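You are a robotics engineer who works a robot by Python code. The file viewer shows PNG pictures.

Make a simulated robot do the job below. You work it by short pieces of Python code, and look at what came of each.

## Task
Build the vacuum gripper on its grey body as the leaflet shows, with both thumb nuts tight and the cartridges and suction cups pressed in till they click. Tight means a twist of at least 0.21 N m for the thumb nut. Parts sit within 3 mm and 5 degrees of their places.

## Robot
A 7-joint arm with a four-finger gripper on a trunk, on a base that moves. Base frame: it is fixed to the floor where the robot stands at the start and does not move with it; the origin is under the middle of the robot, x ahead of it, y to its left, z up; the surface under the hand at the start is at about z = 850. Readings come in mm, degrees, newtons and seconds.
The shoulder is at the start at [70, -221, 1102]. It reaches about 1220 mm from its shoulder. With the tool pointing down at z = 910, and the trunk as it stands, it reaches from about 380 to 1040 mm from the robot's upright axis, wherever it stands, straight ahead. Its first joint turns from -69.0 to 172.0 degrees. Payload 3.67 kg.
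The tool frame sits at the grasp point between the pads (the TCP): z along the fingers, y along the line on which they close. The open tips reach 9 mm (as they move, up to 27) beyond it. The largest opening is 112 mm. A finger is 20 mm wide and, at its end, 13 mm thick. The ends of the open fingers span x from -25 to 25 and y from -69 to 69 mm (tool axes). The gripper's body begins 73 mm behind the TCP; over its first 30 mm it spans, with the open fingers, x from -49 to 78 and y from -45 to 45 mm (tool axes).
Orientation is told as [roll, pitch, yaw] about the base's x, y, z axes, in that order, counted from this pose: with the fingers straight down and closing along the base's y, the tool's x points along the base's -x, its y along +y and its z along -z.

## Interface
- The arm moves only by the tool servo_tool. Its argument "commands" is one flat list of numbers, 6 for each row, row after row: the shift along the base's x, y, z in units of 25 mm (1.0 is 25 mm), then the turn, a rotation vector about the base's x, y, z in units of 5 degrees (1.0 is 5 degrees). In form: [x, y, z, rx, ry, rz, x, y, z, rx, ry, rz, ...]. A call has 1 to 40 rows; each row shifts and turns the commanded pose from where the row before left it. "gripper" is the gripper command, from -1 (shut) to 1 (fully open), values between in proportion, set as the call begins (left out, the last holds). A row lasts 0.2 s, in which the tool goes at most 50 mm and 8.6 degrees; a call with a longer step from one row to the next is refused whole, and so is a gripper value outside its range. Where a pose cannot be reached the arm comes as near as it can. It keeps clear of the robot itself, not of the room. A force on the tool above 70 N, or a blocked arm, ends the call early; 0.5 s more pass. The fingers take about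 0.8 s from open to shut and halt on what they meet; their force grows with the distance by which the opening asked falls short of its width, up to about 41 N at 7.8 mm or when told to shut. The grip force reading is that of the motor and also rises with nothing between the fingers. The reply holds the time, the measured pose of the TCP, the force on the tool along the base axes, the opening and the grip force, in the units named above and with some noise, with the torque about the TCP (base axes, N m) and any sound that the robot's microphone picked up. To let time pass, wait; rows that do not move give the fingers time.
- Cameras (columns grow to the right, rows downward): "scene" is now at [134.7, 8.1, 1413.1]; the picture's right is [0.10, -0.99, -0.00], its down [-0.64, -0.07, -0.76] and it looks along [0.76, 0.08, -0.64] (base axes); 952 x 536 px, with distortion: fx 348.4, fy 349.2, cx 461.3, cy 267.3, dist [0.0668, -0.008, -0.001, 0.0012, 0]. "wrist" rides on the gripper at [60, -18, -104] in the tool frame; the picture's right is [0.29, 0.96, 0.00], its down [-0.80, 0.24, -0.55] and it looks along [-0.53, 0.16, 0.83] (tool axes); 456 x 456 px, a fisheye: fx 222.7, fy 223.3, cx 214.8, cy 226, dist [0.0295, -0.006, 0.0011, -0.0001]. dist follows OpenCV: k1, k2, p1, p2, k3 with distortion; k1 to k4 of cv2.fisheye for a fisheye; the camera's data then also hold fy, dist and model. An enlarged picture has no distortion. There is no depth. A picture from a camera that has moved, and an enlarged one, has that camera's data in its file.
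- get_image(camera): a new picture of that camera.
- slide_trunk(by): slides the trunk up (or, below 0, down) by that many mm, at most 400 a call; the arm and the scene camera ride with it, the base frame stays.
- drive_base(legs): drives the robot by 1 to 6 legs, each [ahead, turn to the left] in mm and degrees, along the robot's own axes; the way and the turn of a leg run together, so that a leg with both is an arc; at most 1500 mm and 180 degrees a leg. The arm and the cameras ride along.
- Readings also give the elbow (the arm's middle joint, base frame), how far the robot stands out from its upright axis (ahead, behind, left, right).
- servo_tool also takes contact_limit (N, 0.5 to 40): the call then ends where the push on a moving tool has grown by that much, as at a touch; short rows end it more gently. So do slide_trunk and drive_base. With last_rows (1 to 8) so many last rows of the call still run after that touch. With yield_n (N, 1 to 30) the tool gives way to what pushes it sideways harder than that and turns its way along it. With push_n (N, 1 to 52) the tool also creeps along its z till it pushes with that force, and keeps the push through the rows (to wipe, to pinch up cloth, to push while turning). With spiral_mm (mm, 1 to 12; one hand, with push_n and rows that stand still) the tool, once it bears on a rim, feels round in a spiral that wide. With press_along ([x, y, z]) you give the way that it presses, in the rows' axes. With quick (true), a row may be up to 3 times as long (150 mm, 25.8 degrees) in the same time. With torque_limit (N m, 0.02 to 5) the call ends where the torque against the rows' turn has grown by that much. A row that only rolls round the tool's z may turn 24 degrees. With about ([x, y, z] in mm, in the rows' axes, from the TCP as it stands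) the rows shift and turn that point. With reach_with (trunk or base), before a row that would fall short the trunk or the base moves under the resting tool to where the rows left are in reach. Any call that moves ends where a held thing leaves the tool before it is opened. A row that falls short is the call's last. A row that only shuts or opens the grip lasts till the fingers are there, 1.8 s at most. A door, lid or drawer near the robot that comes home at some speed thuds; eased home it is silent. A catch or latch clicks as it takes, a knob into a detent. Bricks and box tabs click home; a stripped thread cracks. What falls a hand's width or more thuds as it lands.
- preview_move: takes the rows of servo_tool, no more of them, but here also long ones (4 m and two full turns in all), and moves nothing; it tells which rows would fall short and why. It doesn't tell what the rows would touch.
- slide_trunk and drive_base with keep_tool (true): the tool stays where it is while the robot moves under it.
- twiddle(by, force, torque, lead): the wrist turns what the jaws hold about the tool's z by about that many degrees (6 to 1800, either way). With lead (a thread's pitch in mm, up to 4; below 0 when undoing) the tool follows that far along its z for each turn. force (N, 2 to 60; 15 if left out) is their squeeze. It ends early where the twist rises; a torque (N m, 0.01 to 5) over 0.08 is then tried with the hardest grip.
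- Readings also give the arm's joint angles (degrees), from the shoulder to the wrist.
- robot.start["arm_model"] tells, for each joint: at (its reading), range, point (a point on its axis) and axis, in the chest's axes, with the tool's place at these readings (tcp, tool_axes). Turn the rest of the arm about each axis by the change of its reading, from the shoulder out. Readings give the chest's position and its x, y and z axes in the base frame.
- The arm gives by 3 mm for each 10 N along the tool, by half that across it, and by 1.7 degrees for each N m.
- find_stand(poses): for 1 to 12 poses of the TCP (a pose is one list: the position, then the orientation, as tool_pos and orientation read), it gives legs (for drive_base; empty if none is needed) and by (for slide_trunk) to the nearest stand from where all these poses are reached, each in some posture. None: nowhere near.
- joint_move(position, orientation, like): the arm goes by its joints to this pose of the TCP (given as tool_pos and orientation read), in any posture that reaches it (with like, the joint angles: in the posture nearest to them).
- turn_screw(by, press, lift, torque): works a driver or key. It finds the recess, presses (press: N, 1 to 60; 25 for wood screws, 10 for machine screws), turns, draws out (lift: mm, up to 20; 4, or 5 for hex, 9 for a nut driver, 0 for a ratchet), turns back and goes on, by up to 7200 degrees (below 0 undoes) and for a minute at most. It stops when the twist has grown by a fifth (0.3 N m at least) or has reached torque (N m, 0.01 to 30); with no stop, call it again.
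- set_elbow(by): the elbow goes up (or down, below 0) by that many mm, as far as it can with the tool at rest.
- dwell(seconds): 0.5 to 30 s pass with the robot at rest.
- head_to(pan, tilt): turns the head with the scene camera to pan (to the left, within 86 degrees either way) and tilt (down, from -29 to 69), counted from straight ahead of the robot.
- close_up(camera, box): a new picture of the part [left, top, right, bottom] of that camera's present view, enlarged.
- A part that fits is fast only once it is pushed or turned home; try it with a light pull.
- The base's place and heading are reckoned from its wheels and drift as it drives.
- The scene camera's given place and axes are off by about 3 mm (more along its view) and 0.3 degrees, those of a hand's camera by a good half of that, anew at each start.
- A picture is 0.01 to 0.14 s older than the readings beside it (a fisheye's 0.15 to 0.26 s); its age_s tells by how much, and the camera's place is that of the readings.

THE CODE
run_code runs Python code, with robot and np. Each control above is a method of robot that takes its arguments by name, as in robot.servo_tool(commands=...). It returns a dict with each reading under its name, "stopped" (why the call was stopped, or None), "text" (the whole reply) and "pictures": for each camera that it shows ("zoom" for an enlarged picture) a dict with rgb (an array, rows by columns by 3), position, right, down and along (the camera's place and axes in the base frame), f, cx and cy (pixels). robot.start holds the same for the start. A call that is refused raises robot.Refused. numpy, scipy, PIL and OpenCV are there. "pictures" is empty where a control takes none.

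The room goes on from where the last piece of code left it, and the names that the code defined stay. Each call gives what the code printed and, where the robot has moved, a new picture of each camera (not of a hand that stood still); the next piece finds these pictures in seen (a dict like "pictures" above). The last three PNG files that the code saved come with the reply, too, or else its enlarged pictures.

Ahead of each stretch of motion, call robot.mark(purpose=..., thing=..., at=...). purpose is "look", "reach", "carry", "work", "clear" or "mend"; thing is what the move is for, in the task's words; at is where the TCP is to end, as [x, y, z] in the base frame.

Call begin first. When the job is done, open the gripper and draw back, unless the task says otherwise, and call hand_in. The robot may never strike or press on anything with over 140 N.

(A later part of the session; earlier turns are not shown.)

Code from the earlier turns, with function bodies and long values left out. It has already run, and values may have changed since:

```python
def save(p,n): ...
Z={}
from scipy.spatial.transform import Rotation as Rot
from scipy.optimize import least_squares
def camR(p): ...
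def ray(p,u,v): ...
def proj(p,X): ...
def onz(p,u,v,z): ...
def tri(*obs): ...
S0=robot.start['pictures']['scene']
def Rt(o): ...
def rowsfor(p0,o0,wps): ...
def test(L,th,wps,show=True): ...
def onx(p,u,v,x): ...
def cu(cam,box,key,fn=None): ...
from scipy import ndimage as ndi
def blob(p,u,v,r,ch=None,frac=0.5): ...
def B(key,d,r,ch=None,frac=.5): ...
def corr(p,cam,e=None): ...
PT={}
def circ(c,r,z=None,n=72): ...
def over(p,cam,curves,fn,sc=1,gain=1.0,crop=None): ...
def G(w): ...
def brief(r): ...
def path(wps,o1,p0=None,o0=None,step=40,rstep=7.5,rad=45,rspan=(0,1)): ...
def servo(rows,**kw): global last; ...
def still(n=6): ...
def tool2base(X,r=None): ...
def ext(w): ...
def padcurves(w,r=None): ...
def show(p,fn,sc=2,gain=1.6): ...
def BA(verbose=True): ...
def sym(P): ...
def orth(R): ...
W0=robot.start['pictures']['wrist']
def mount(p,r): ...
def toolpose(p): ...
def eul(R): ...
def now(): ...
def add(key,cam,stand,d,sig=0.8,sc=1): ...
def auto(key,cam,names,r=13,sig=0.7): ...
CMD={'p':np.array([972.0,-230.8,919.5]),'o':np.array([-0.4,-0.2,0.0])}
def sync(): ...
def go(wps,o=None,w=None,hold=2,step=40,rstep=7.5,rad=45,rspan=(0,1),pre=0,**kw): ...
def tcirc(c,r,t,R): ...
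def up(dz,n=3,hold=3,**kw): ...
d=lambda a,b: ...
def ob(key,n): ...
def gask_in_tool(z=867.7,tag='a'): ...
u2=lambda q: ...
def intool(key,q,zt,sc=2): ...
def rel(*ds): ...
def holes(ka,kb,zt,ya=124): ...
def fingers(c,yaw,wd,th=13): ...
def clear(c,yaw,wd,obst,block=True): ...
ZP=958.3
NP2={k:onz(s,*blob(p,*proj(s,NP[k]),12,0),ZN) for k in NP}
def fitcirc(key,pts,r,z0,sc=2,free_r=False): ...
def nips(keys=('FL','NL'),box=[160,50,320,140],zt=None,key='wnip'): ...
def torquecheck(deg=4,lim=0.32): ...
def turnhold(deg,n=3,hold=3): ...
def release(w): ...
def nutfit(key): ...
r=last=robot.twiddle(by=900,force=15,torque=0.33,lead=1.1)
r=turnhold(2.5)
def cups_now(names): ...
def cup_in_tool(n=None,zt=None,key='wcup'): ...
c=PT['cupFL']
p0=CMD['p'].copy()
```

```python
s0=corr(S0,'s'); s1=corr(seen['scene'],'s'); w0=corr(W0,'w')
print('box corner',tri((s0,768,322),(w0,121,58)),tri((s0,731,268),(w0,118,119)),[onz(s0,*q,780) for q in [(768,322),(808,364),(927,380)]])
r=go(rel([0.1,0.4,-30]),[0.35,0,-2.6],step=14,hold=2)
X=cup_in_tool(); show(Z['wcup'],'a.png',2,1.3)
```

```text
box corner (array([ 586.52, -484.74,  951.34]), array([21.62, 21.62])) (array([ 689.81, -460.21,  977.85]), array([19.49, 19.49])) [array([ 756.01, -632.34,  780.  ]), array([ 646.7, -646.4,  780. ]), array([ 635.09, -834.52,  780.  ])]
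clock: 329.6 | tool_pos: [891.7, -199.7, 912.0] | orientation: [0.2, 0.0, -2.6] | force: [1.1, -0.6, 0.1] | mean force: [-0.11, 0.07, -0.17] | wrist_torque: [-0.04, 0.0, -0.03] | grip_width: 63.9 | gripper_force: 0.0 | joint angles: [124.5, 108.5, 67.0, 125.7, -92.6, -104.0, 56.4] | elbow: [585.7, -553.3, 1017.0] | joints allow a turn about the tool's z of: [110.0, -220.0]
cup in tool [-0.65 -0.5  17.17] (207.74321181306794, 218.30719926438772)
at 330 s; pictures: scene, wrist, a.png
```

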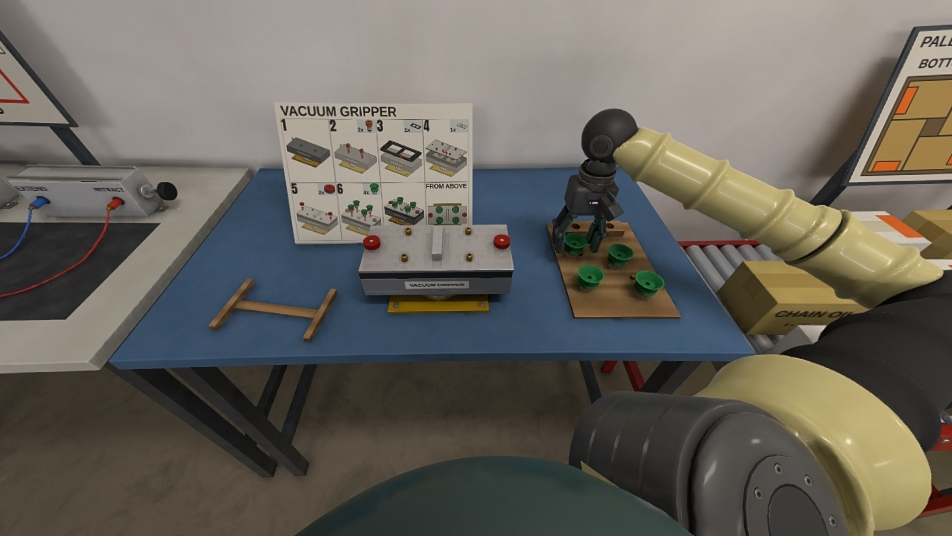

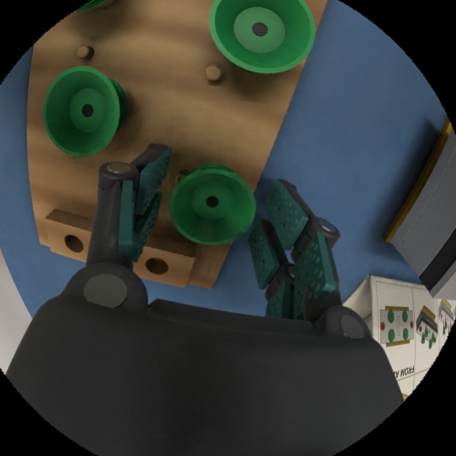

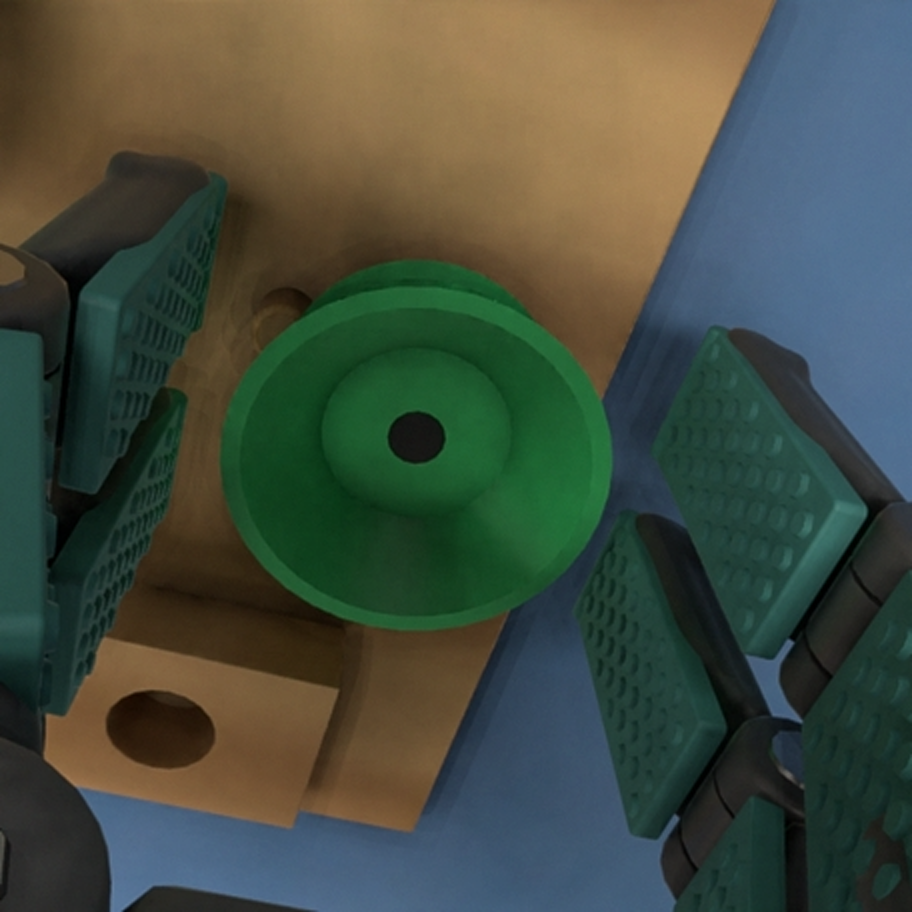

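```python
s1=corr(seen['scene'],'s'); print('tan box',tri((s0,731,268),(s1,745,260)),tri((s0,794,236),(s1,808,210)))
r=go(rel([0.5,-0.4,0]),w=0,hold=4)
Xc=cup_in_tool(); show(Z['wcup'],'c.png',2,1.3)
assert 44<r['grip_width']<52
def carry_cup(k,zc=1068):
    p0=CMD['p'].copy(); T=NP2[k]+[-0.3,0.2,0]
    robot.mark(purpose='carry',thing='suction cup',at=[T[0],T[1],1010])
    r=go([[p0[0],p0[1],zc],[T[0],T[1],zc],[T[0],T[1],1030]],[0.1,0,-2.6],rad=55,hold=3)
    t,R=now(); print(t,eul(R)); return r
r=carry_cup('FL')
X=cup_in_tool(zt=17.2); show(Z['wcup'],'a.png',2,1.3)
show(cu('scene',[365,185,455,262],'sc1'),'b.png',1,1.5)
```

```text
tan box (array([ 857.25, -571.08,  852.84]), array([2.27, 2.27])) (array([ 947.61, -730.53,  901.55]), array([10.81, 10.81]))
clock: 331.2 | tool_pos: [891.4, -200.9, 911.7] | orientation: [0.2, 0.1, -2.6] | force: [-0.6, -0.7, 1.4] | mean force: [-0.73, -0.25, 1.53] | wrist_torque: [-0.04, 0.06, -0.01] | grip_width: 47.2 | gripper_force: 40.8 | joint angles: [124.5, 108.5, 67.0, 125.6, -92.4, -104.1, 56.3] | elbow: [585.7, -553.3, 1017.0] | joints allow a turn about the tool's z of: [110.0, -220.0]
cup in tool [-0.16  0.19 17.71] (210.6707572088928, 216.52330508474577)
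clock: 335.3 | tool_pos: [870.7, 159.4, 1029.2] | orientation: [0.0, 0.0, -2.7] | force: [0.1, 0.8, 0.4] | mean force: [0.1, -0.06, -0.5] | wrist_torque: [-0.02, 0.04, 0.0] | grip_width: 47.2 | gripper_force: 40.2 | joint angles: [115.3, 64.2, 78.4, 120.0, -74.9, -94.4, 92.7] | elbow: [837.0, -320.6, 1206.3] | joints allow a turn about the tool's z of: [80.0, -260.0]
[ 870.9   157.9  1029.09] [-0.07  0.09 -2.65]
cup in tool [ 0.04  0.09 17.2 ] (210.51962265187302, 216.64079149730858)
at 335 s; pictures: scene, wrist, c.png, a.png, b.png
```

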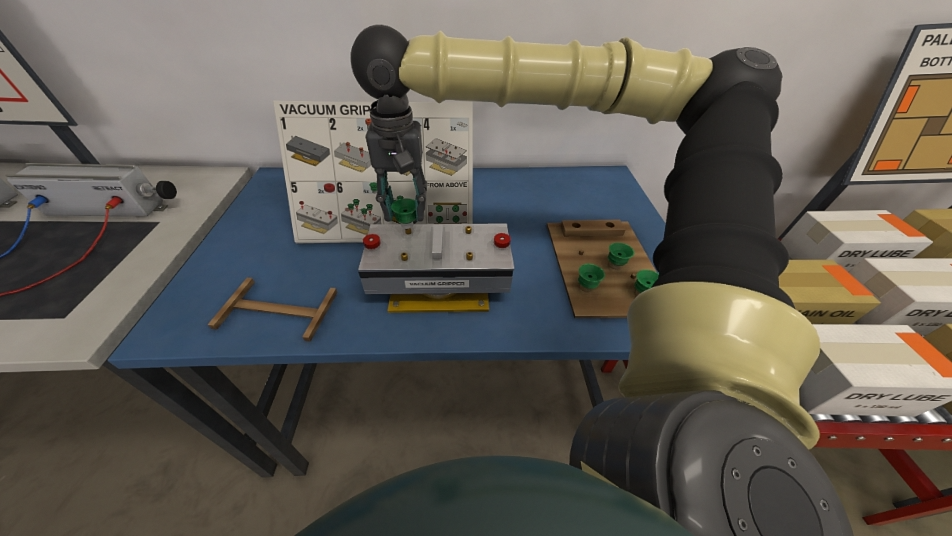

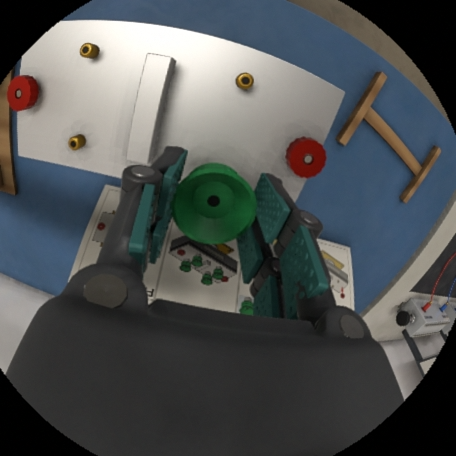

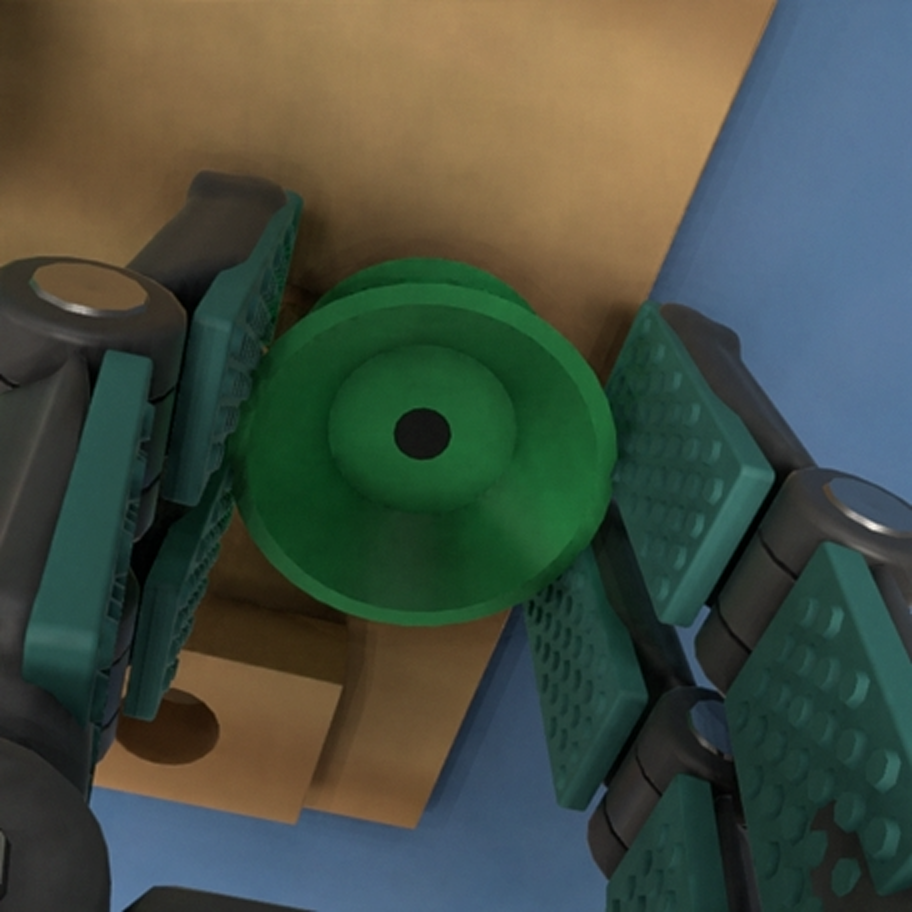

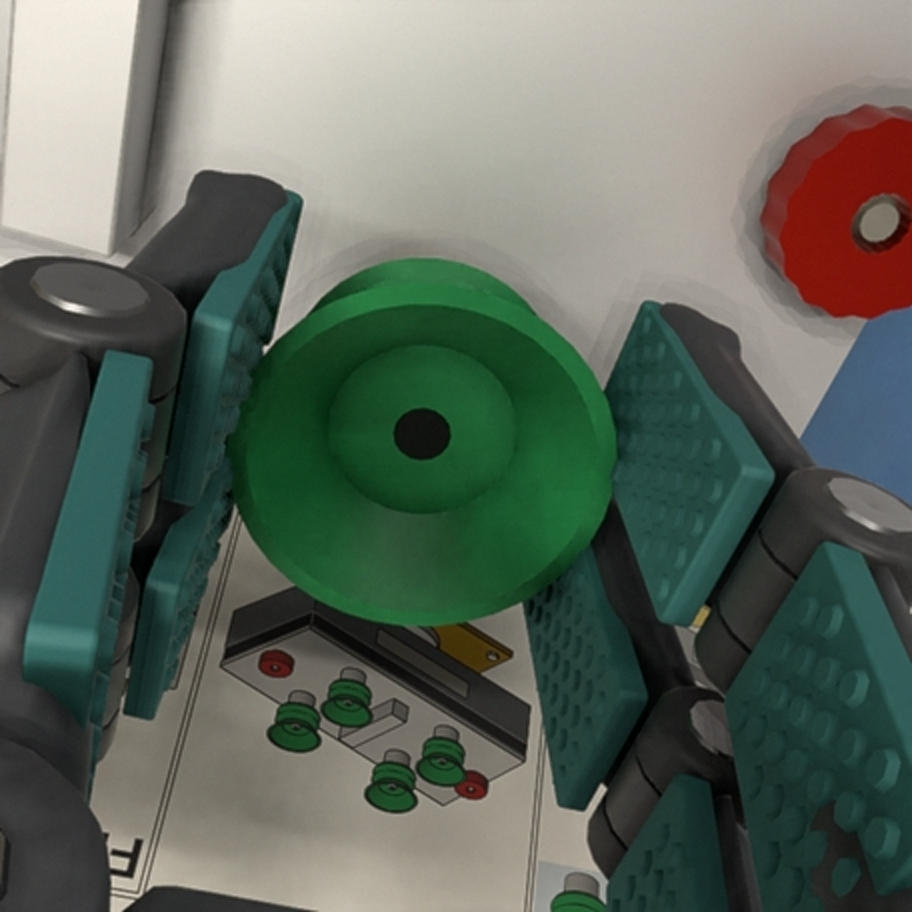

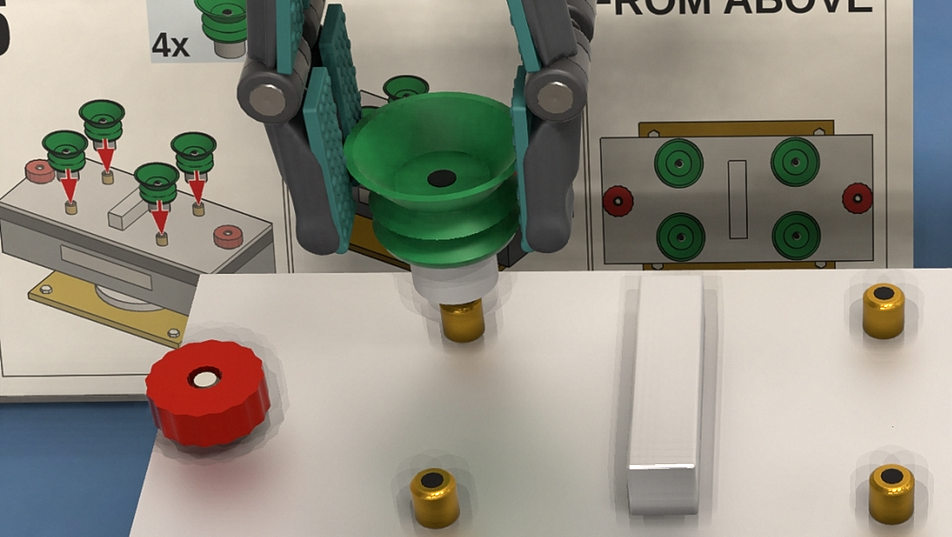

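```python
def wristpx(X):
    return proj(corr(robot.get_image(camera='wrist')['pictures']['wrist'],'w'),X)
def mark_ray(X,ch=0,rmm=3.0,key='wm',half=22):
    # ray (tool frame) to the dark dot near base point X
    q=wristpx(X); p=cu('wrist',[max(q[0]-half,0),max(q[1]-half,0),q[0]+half,q[1]+half],key); w=corr(p,'w'); q=proj(w,X)
    rp=np.linalg.norm(proj(w,X+[0,0,0])-proj(w,X+rmm*np.array(p['right']))); 
    g=ndi.gaussian_filter(p['rgb'][...,ch].astype(float),rp/2.5); k=int(rp*0.9)
    y0,x0=int(q[1])-k,int(q[0])-k; sub=g[y0:y0+2*k+1,x0:x0+2*k+1]; iy,ix=np.unravel_index(sub.argmin(),sub.shape)
    b_=blob(p,x0+ix,y0+iy,int(rp*1.7),ch); t,R=toolpose(p); o,dd=ray(w,*b_)
    return R.T@(o-t),R.T@dd
def locate(target,marks):
    t,R=now(); rays=[mark_ray(X,ch,rm) for X,ch,rm in marks]; Xt=[R.T@(X-t) for X,_,_ in marks]
    def res(x):
        out=[x[:3]/[3,3,1.0],x[3:]/0.1]; Rr=Rot.from_rotvec(x[3:],degrees=True)
        for (o,dd),X in zip(rays,Xt):
            v=Rr.apply(X)+x[:3]-o; out.append((v-dd*(v@dd))/0.2)
        return np.concatenate(out)
    s=least_squares(res,np.zeros(6)); X=Rot.from_rotvec(s.x[3:],degrees=True).apply(R.T@(target-t))+s.x[:3]
    print('target in tool',X,'corr',s.x,'res',np.abs(s.fun[6:]).max()*0.2); return X
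Xn=locate(NP2['FL'],[(NP2[k],0,3.0) for k in('NL','NR','FR')])
t,R=now(); over(Z['sc1'],'s',[circ(NP2['FL'],6.3,ZP),tcirc(np.array([0,0.1,51.3]),12,t,R),tcirc(np.array([0,0.1,6.2]),25,t,R)],'a.png',3,1.5,crop=(320,70,570,360))
```

```text
target in tool [-0.35 -0.08 58.57] corr [ 0.64  0.02 -0.01  0.    0.    0.03] res 0.04879255869630583
at 335 s; pictures: a.png
```

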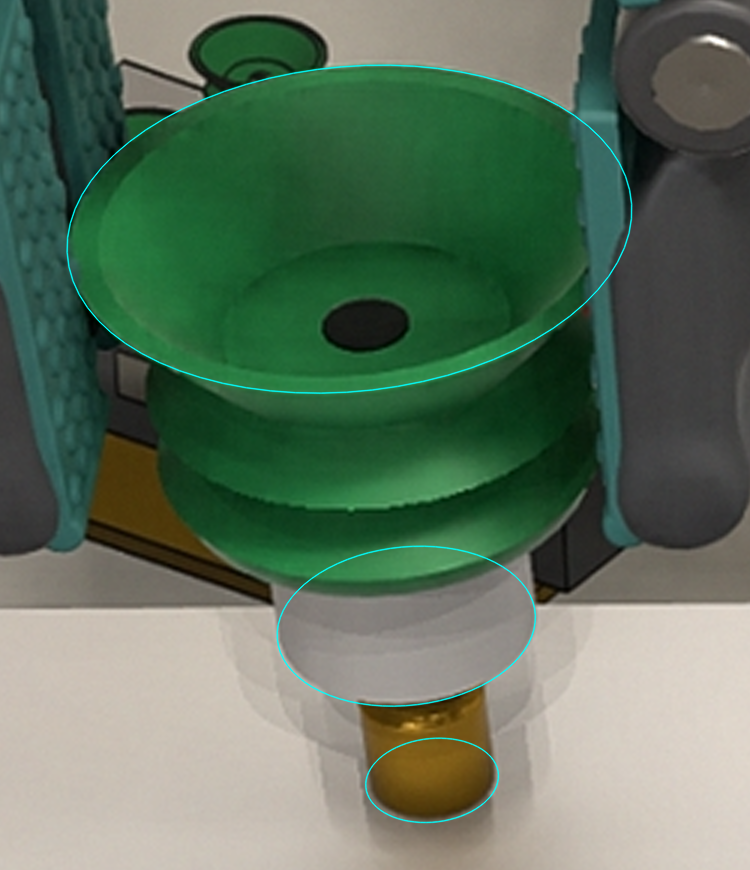

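```python
robot.mark(purpose='work',thing='suction cup',at=[871.3,158.2,1009.6])
r=go(rel([0.3,-0.1,-2],[0.3,-0.1,-22]),step=3.5,rad=1,hold=0,contact_limit=6)
Xn=locate(NP2['FL'],[(NP2[k],0,3.0) for k in('NL','NR','FR')]); X=cup_in_tool(zt=17.2)
show(cu('scene',[365,185,455,262],'sc1'),'b.png',1,1.5)
```

```text
clock: 337.6 | tool_pos: [870.6, 158.6, 1011.4] | orientation: [0.1, 0.1, -2.7] | force: [-1.9, 2.2, -0.8] | wrist_torque: [0.04, 0.04, 0.0] | grip_width: 47.2 | gripper_force: 40.4 | joint angles: [114.5, 64.5, 77.1, 120.7, -76.1, -92.7, 92.6] | elbow: [835.3, -321.2, 1199.7] | joints allow a turn about the tool's z of: [80.0, -260.0] | heard: snap | stopped in row 9: the force on the tool changed by as much as was asked; the commanded pose now lies on the row's line, as far along as the tool got
STOPPED stopped in row 9: the force on the tool changed by as much as was asked; the commanded pose now lies on the row's line, as far along as the tool got
sync [ 871.08  157.98 1011.13] [-0.04  0.16 -2.64]
target in tool [-0.38  0.22 39.94] corr [ 0.46  0.47 -0.69  0.01  0.01  0.01] res 0.03649695334890524
cup in tool [ 0.06  0.11 17.2 ] (210.60888338833882, 216.61394389438945)
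at 338 s; pictures: scene, wrist, b.png
```

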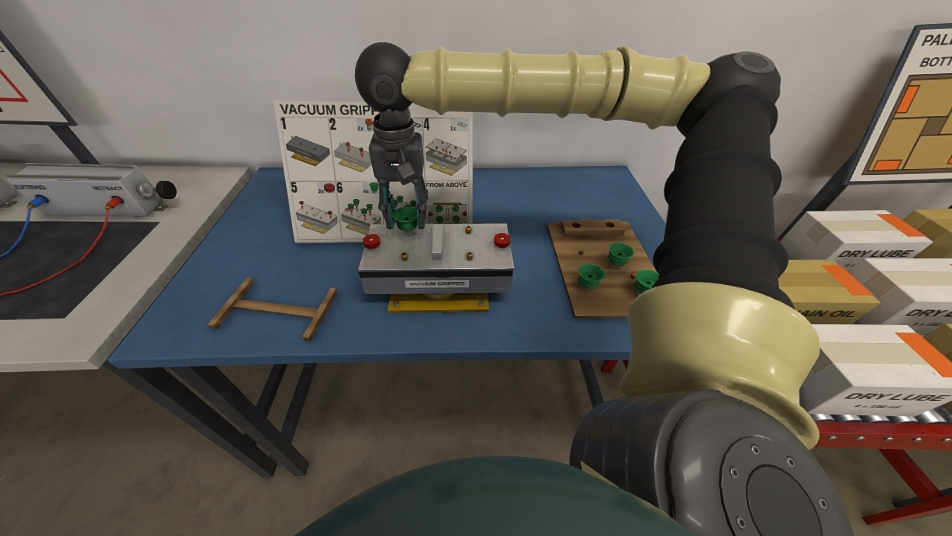

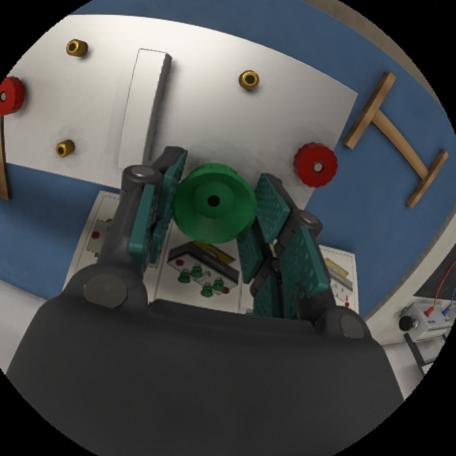

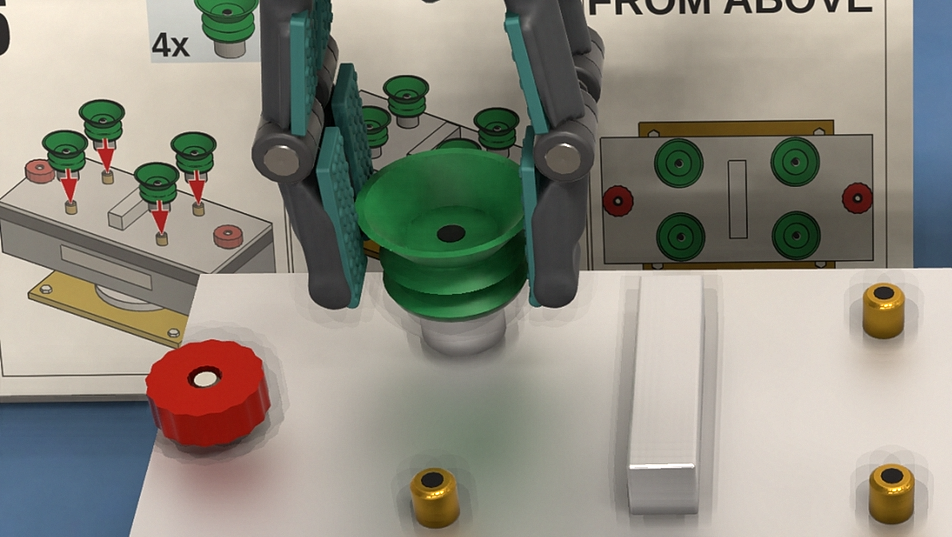

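```python
r=servo(np.zeros((4,6)),push_n=18); f=r['force'][2]
r=up(f/2.6+2.6,n=3)
Xn=locate(NP2['FL'],[(NP2[k],0,3.0) for k in('NL','NR','FR')]); X=cup_in_tool(zt=17.2)
```

```text
clock: 338.6 | tool_pos: [870.5, 158.6, 1011.4] | orientation: [0.1, 0.0, -2.7] | force: [-0.5, -0.2, 16.6] | mean force: [-0.16, 0.73, 15.2] | wrist_torque: [0.01, 0.07, -0.02] | grip_width: 47.2 | gripper_force: 41.1 | joint angles: [114.7, 64.5, 76.8, 120.7, -76.2, -92.6, 92.6] | elbow: [834.6, -321.0, 1202.3] | joints allow a turn about the tool's z of: [80.0, -260.0]
clock: 339.9 | tool_pos: [870.5, 158.7, 1011.4] | orientation: [0.0, 0.1, -2.7] | force: [-3.3, 1.3, -3.5] | mean force: [-2.65, 1.69, -4.56] | wrist_torque: [0.12, 0.0, -0.02] | grip_width: 47.2 | gripper_force: 40.9 | joint angles: [115.0, 64.5, 76.6, 120.7, -76.1, -92.6, 92.7] | elbow: [835.1, -323.9, 1206.5] | joints allow a turn about the tool's z of: [80.0, -260.0]
target in tool [-0.33  0.26 39.87] corr [ 0.42  0.47 -0.71  0.01  0.01  0.02] res 0.04743344456045406
cup in tool [ 0.06  0.1  17.2 ] (210.6024936485143, 216.5995388269082)
at 340 s; pictures: scene, wrist, 413_zoom.png, 415_zoom.png, 416_zoom.png
```

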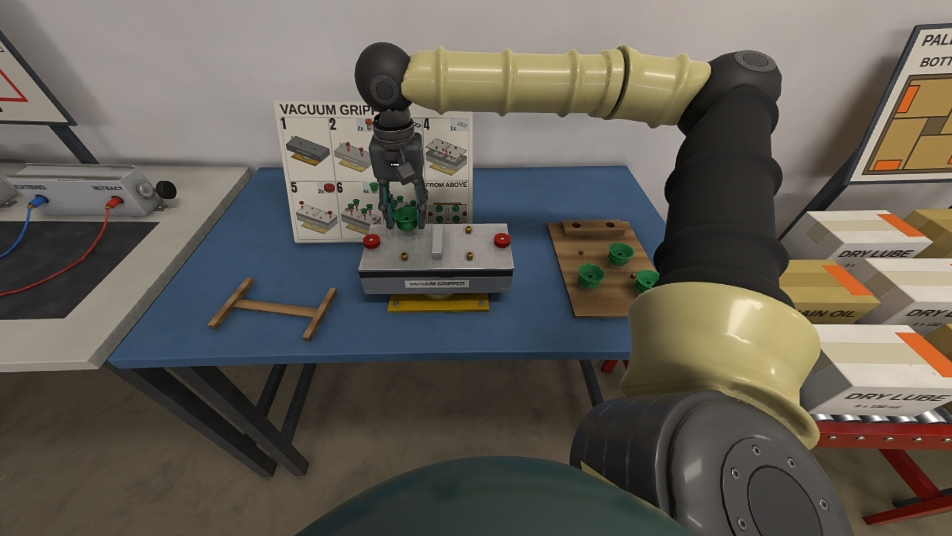

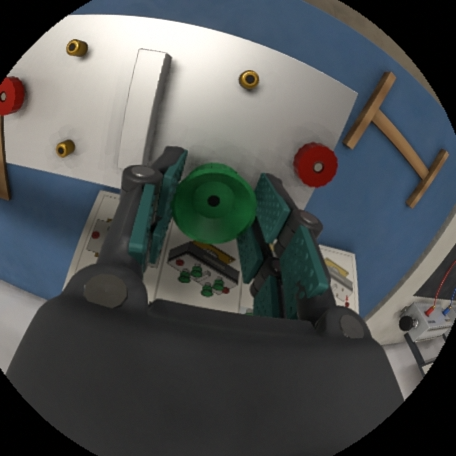

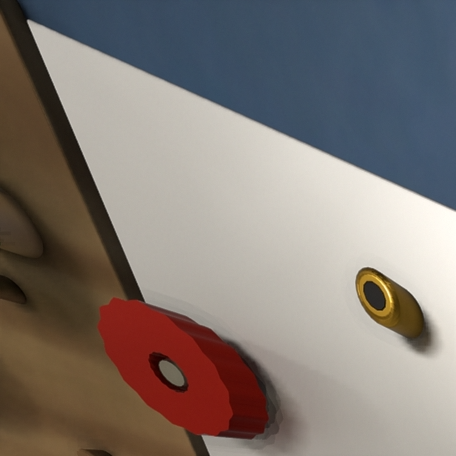

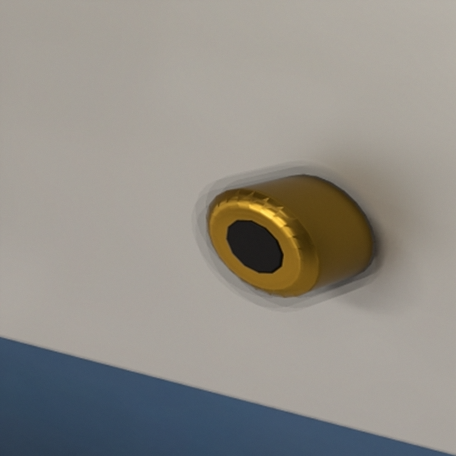

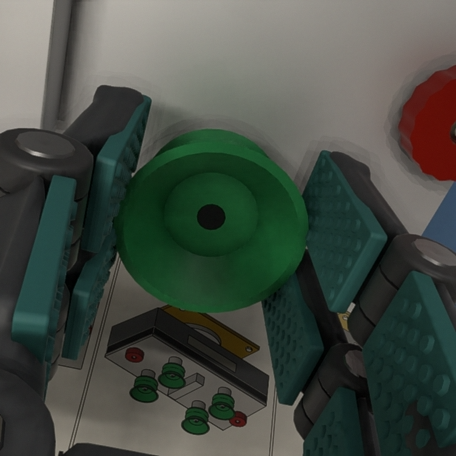

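```python
def fetch(name,zc=1062):
    robot.mark(purpose='clear',thing='suction cup',at=[last['tool_pos'][0],last['tool_pos'][1],zc])
    release(63); c=PT[name]; p0=CMD['p'].copy()
    robot.mark(purpose='reach',thing='suction cup',at=[c[0],c[1],911.5])
    r=go([[p0[0],p0[1],zc],[c[0],c[1],zc-15],[c[0],c[1],942]],[0.1,0,-2.6],rad=40,hold=3)
    assert not r['stopped']
    t,R=now(); z=(t[2]+r['tool_pos'][2])/2; X=cup_in_tool(zt=z-894.6); show(Z['wcup'],'c.png',2,1.3)
    assert np.hypot(*X[:2])<4
    dlt=R@X; o=(eul(R)+np.array(r['orientation']))/2
    r=go(rel([dlt[0],dlt[1],911.7-z]),CMD['o']-0.6*np.array([o[0],o[1],0]),step=14,hold=2)
    t,R=now(); X=cup_in_tool(zt=(t[2]+r['tool_pos'][2])/2-894.6); show(Z['wcup'],'c.png',2,1.3)
    assert np.hypot(*X[:2])<3
    dlt=R@X*0.8
    r=go(rel([dlt[0],dlt[1],0]),w=0,hold=4)
    assert 45<r['grip_width']<50
    return cup_in_tool(zt=17.2)
def carry_cup(k,zc=1075):
    p0=CMD['p'].copy(); T=NP2[k]+[-0.5,0.2,0]
    robot.mark(purpose='carry',thing='suction cup',at=[T[0],T[1],1011])
    r=go([[p0[0],p0[1],zc],[T[0],T[1],zc],[T[0],T[1],1030]],rad=45,hold=3)
    t,R=now(); print(t,eul(R)); return r
cups_now(['cupM','cupNL'])
fetch('cupM'); carry_cup('FR')
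Xc=cup_in_tool(zt=17.2); show(Z['wcup'],'a.png',2,1.3)
Xn=locate(NP2['FR'],[(NP2[k],0,3.0) for k in('NL','NR')])
cu('scene',[420,185,510,262],'sc2'); t,R=now()
over(Z['sc2'],'s',[circ(NP2['FR'],6.3,ZP),tcirc(np.r_[Xc[:2],51.3],12,t,R),tcirc(np.r_[Xc[:2],6.2],25,t,R)],'b.png',1.5,1.5)
```

```text
cupM [0.21 0.43 0.  ]
cupNL [0.37 0.   0.  ]
clock: 341.4 | tool_pos: [870.4, 157.7, 1012.6] | orientation: [0.1, 0.0, -2.7] | force: [-0.4, -0.4, 0.3] | mean force: [0.8, 0.88, -0.63] | wrist_torque: [0.03, -0.03, -0.02] | grip_width: 62.3 | gripper_force: 0.0 | joint angles: [115.1, 64.5, 76.6, 120.8, -76.1, -92.5, 92.8] | elbow: [838.6, -323.2, 1203.1] | joints allow a turn about the tool's z of: [80.0, -260.0]
clock: 345.5 | tool_pos: [853.0, -285.7, 940.6] | orientation: [0.1, 0.0, -2.8] | force: [-0.4, -0.5, -0.5] | mean force: [0.0, 0.11, 0.05] | wrist_torque: [0.01, -0.01, 0.01] | grip_width: 62.3 | gripper_force: 0.1 | joint angles: [95.8, 116.9, 94.5, 126.7, -86.2, -99.4, 47.4] | elbow: [491.1, -588.7, 1085.0] | joints allow a turn about the tool's z of: [120.0, -220.0]
cup in tool [ 2.5   1.68 45.9 ] (217.7001385533608, 170.15651200795793)
clock: 346.9 | tool_pos: [848.6, -282.8, 912.1] | orientation: [0.1, 0.0, -2.7] | force: [0.2, 0.2, -0.2] | mean force: [-0.25, -0.2, -0.39] | wrist_torque: [-0.01, -0.02, -0.01] | grip_width: 62.3 | gripper_force: 0.0 | joint angles: [95.1, 117.6, 91.3, 127.6, -88.2, -96.0, 47.4] | elbow: [483.8, -587.0, 1082.4] | joints allow a turn about the tool's z of: [120.0, -220.0]
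cup in tool [-0.83 -0.42 18.09] (207.8868062451727, 217.41359097429108)
clock: 348.3 | tool_pos: [849.9, -283.1, 913.5] | orientation: [-0.3, 0.2, -2.7] | force: [-0.6, -0.3, 2.6] | mean force: [-0.43, -0.44, 1.83] | wrist_torque: [-0.02, 0.02, 0.01] | grip_width: 47.6 | gripper_force: 41.0 | joint angles: [94.9, 117.3, 91.4, 127.5, -88.4, -96.4, 47.6] | elbow: [485.7, -594.4, 1081.7] | joints allow a turn about the tool's z of: [120.0, -220.0]
cup in tool [-0.69 -0.15 17.2 ] (208.94156372824256, 218.72042391914655)
clock: 352.2 | tool_pos: [867.7, 37.0, 1030.0] | orientation: [-0.3, 0.2, -2.7] | force: [-0.3, 0.4, -0.9] | mean force: [-0.25, -0.09, -0.38] | wrist_torque: [-0.02, -0.01, -0.01] | grip_width: 47.6 | gripper_force: 40.7 | joint angles: [92.0, 78.5, 107.1, 126.1, -78.0, -105.4, 86.7] | elbow: [780.2, -416.3, 1119.4] | joints allow a turn about the tool's z of: [80.0, -260.0]
[ 865.59   37.88 1029.86] [-0.32  0.04 -2.73]
cup in tool [-0.74 -0.17 17.2 ] (208.83331453068593, 218.83131204873646)
target in tool [ 0.86  2.   58.95] corr [ 1.54  1.74 -0.41 -0.01  0.01  0.01] res 0.020286086632950173
at 352 s; pictures: scene, wrist, c.png, a.png, b.png
```

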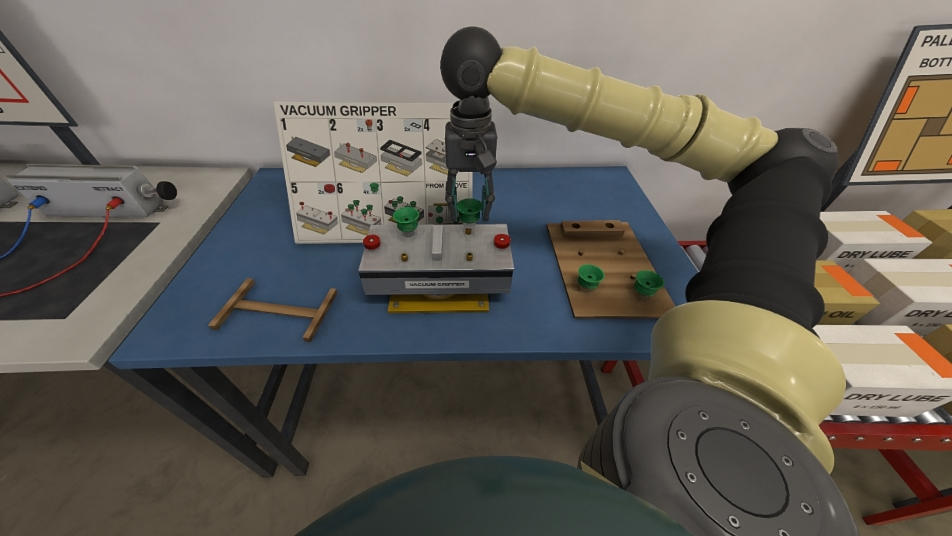

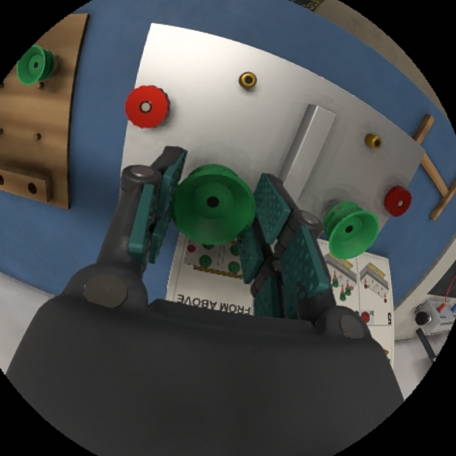

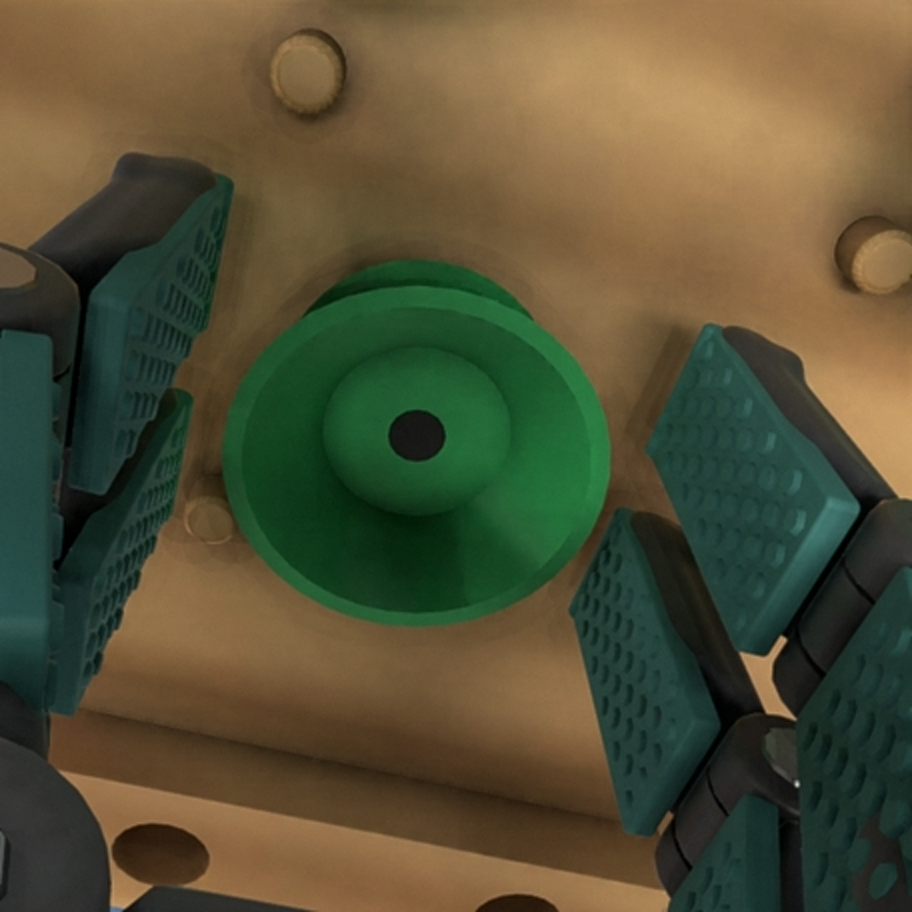

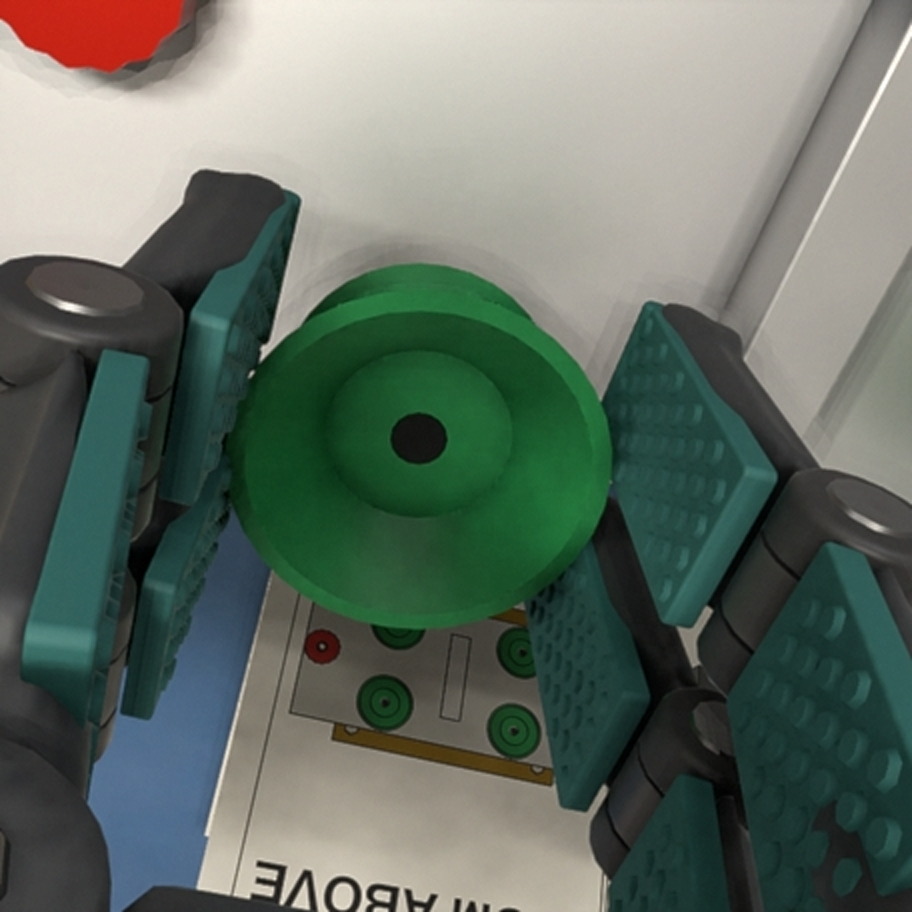

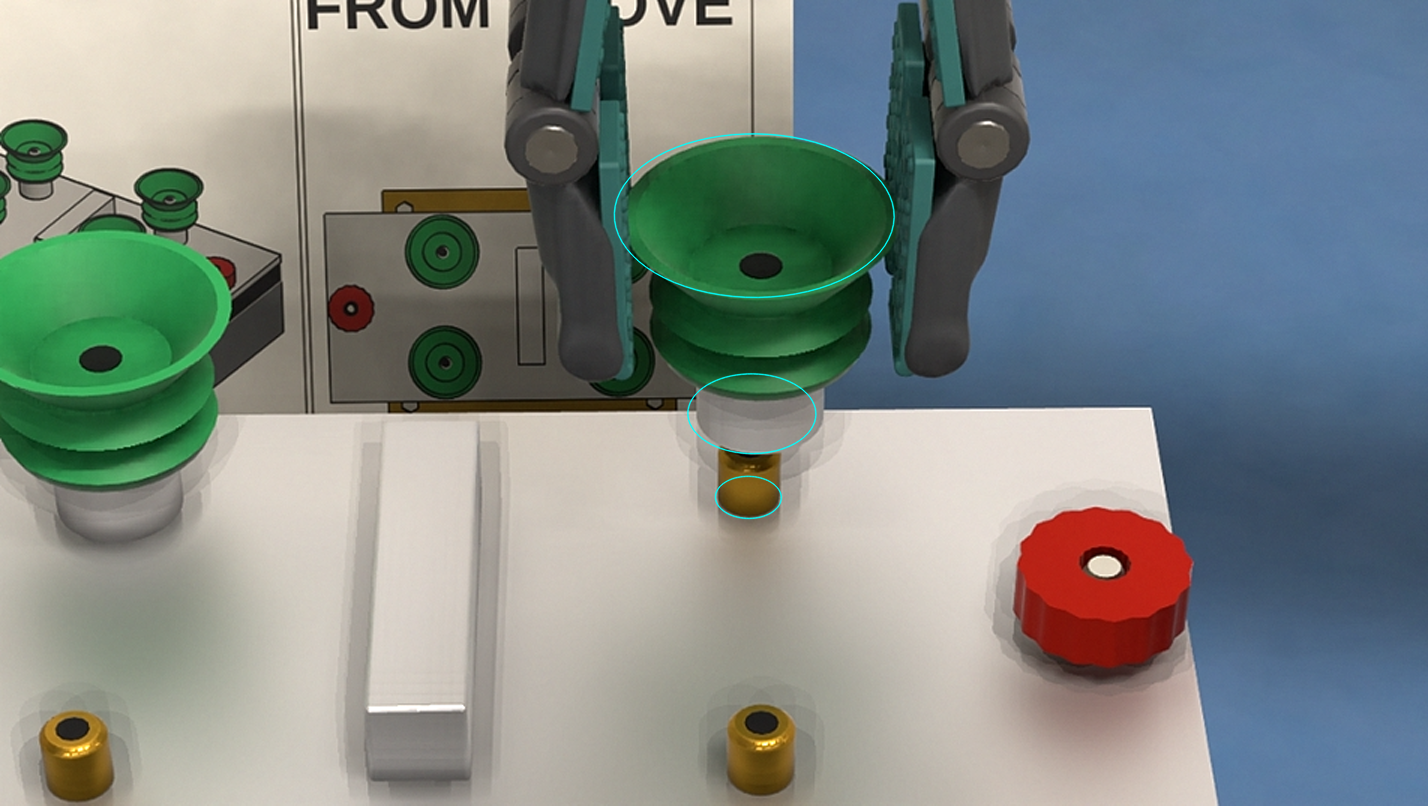

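```python
def seat(k,Xn,Xc):
    t,R=now(); dlt=R@np.r_[(Xn-Xc)[:2],0]
    robot.mark(purpose='work',thing='suction cup',at=[NP2[k][0],NP2[k][1],1011])
    r=go(rel([dlt[0],dlt[1],-3],[dlt[0],dlt[1],-22]),step=3.5,rad=1,hold=0,contact_limit=6)
    snap='snap' in r['text']
    if r['tool_pos'][2]>1018: print('NOT ENTERED'); return False
    r=servo(np.zeros((4 if snap else 7,6)),push_n=18); snap|='snap' in r['text']; f=r['force'][2]
    if not snap: print('NO SNAP'); return False
    r=up(f/2.6+3,n=3); return True
ok=seat('FR',Xn,np.array([-1.0,-0.1,0]))
Xc=cup_in_tool(zt=17.2); Xn=locate(NP2['FR'],[(NP2[k],0,3.0) for k in('NL','NR')])
show(cu('scene',[420,185,510,262],'sc2'),'b.png',1,1.5)
```

```text
clock: 354.5 | tool_pos: [864.4, 39.8, 1011.8] | orientation: [0.2, 0.2, -2.7] | force: [-2.7, -0.3, -1.5] | wrist_torque: [0.22, 0.03, 0.06] | grip_width: 47.6 | gripper_force: 40.4 | joint angles: [91.3, 79.1, 105.7, 127.0, -79.2, -103.2, 86.6] | elbow: [779.3, -421.3, 1118.1] | joints allow a turn about the tool's z of: [80.0, -260.0] | heard: snap | stopped in row 9: the force on the tool changed by as much as was asked; the commanded pose now lies on the row's line, as far along as the tool got
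STOPPED stopped in row 9: the force on the tool changed by as much as was asked; the commanded pose now lies on the row's line, as far along as the tool got
sync [ 863.81   38.44 1011.2 ] [ 0.01  0.2  -2.68]
clock: 355.4 | tool_pos: [864.3, 39.8, 1011.8] | orientation: [0.1, 0.0, -2.8] | force: [0.2, -2.6, 17.3] | mean force: [-0.54, -2.26, 14.93] | wrist_torque: [0.18, 0.03, -0.01] | grip_width: 47.6 | gripper_force: 40.7 | joint angles: [91.4, 79.1, 105.4, 127.0, -79.5, -103.1, 86.6] | elbow: [779.3, -421.3, 1118.1] | joints allow a turn about the tool's z of: [80.0, -250.0]
clock: 356.7 | tool_pos: [865.0, 40.1, 1014.8] | orientation: [-0.1, 0.0, -2.8] | force: [-1.8, -3.0, -1.7] | mean force: [-2.18, -2.72, -2.18] | wrist_torque: [-0.16, 0.09, -0.03] | grip_width: 47.6 | gripper_force: 40.9 | joint angles: [92.0, 78.8, 105.2, 126.9, -79.1, -103.5, 86.8] | elbow: [780.7, -417.6, 1119.8] | joints allow a turn about the tool's z of: [80.0, -260.0] | heard: pop
cup in tool [-0.74 -0.12 17.2 ] (208.9895409317051, 218.89507010402534)
target in tool [-1.16 -0.16 42.4 ] corr [ 0.88  0.88 -0.34 -0.01  0.01  0.01] res 0.022744323034455505
at 357 s; pictures: scene, wrist, b.png
```

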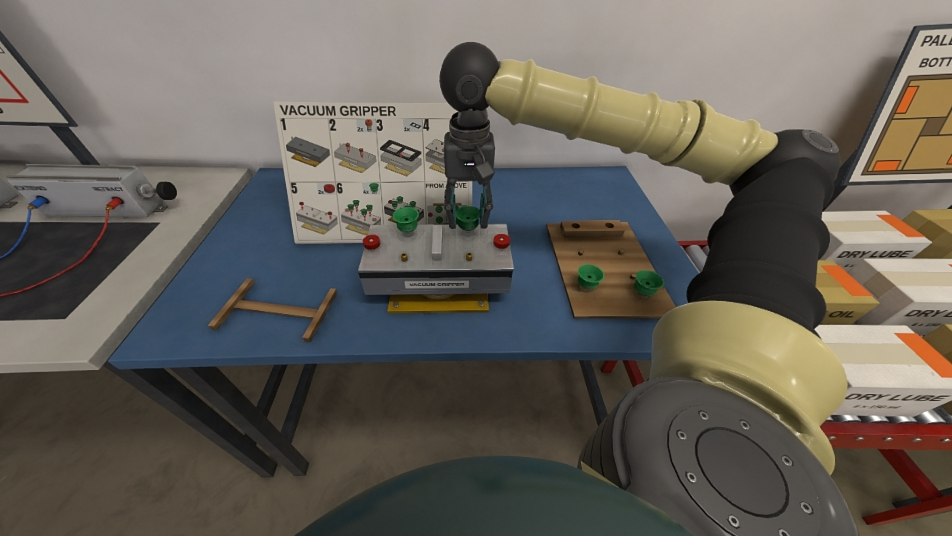

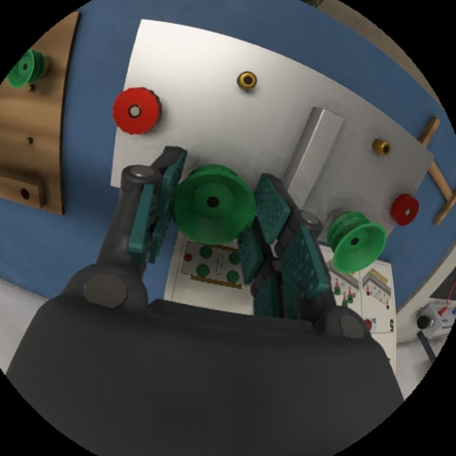

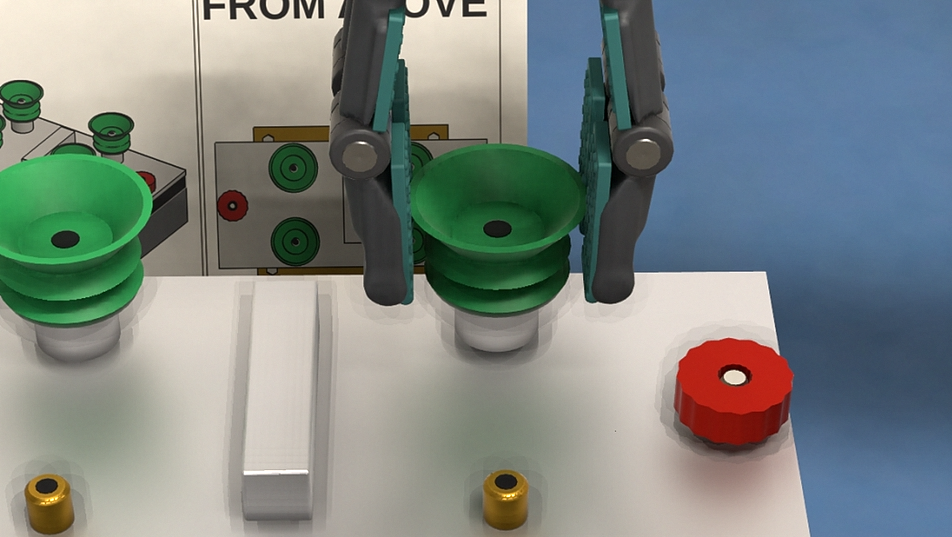

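```python
sync(); CMD['p'][2]=1015.2
robot.mark(purpose='mend',thing='suction cup',at=[865,39,1011.8])
r=go(rel([-0.4,-0.6,11]),step=6,hold=2)
Xc=cup_in_tool(zt=17.8); Xn=locate(NP2['FR'],[(NP2[k],0,3.0) for k in('NL','NR')])
t,R=now(); dlt=R@np.r_[(Xn-Xc)[:2],0]; print(dlt)
r=go(rel([dlt[0],dlt[1],-1.5],[dlt[0],dlt[1],-18]),step=3.5,rad=1,hold=0,contact_limit=6)
if r['tool_pos'][2]<1018:
    r=servo(np.zeros((5,6)),push_n=22)
Xc=cup_in_tool(zt=17.8); Xn=locate(NP2['FR'],[(NP2[k],0,3.0) for k in('NL','NR')])
show(cu('scene',[420,185,510,262],'sc2'),'b.png',1,1.5)
```

```text
sync [ 864.4    38.99 1013.24] [-0.12  0.21 -2.79]
clock: 357.6 | tool_pos: [864.9, 39.1, 1024.6] | orientation: [0.2, 0.0, -2.7] | force: [0.7, 0.2, 0.0] | mean force: [0.08, -0.27, 0.06] | wrist_torque: [0.02, 0.02, -0.01] | grip_width: 47.6 | gripper_force: 40.6 | joint angles: [93.0, 78.8, 105.5, 126.7, -78.3, -104.2, 86.9] | elbow: [784.4, -418.1, 1121.4] | joints allow a turn about the tool's z of: [80.0, -260.0]
cup in tool [-1.04 -0.03 17.8 ] (209.00421126760563, 218.8933661971831)
target in tool [-1.5   0.07 54.22] corr [ 1.6   0.66  0.28  0.01 -0.    0.01] res 0.03103540008763339
[0.46 0.07 0.  ]
clock: 359.6 | tool_pos: [864.4, 38.8, 1011.3] | orientation: [0.3, 0.0, -2.7] | force: [-3.2, 1.3, -0.7] | wrist_torque: [0.08, 0.04, 0.01] | grip_width: 47.6 | gripper_force: 40.7 | joint angles: [92.4, 79.2, 104.4, 127.1, -79.3, -102.9, 86.6] | elbow: [778.6, -421.1, 1119.8] | joints allow a turn about the tool's z of: [80.0, -250.0] | heard: snap | stopped in row 7: the force on the tool changed by as much as was asked; the commanded pose now lies on the row's line, as far along as the tool got
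STOPPED stopped in row 7: the force on the tool changed by as much as was asked; the commanded pose now lies on the row's line, as far along as the tool got
sync [ 864.66   38.22 1011.04] [ 0.17  0.01 -2.67]
clock: 360.7 | tool_pos: [864.3, 38.8, 1011.2] | orientation: [0.2, -0.3, -2.7] | force: [0.4, 1.4, 20.1] | mean force: [0.08, 0.89, 17.63] | wrist_torque: [-0.06, -0.01, 0.0] | grip_width: 47.6 | gripper_force: 40.6 | joint angles: [92.6, 79.3, 104.2, 127.2, -79.6, -102.7, 86.5] | elbow: [776.4, -422.6, 1117.9] | joints allow a turn about the tool's z of: [80.0, -250.0]
cup in tool [-1.03 -0.03 17.8 ] (209.02624083474336, 218.87342075578115)
target in tool [-1.24  0.18 40.59] corr [-0.24 -0.18 -0.15 -0.    0.    0.01] res 0.010658585466378767
at 361 s; pictures: scene, wrist, b.png
```

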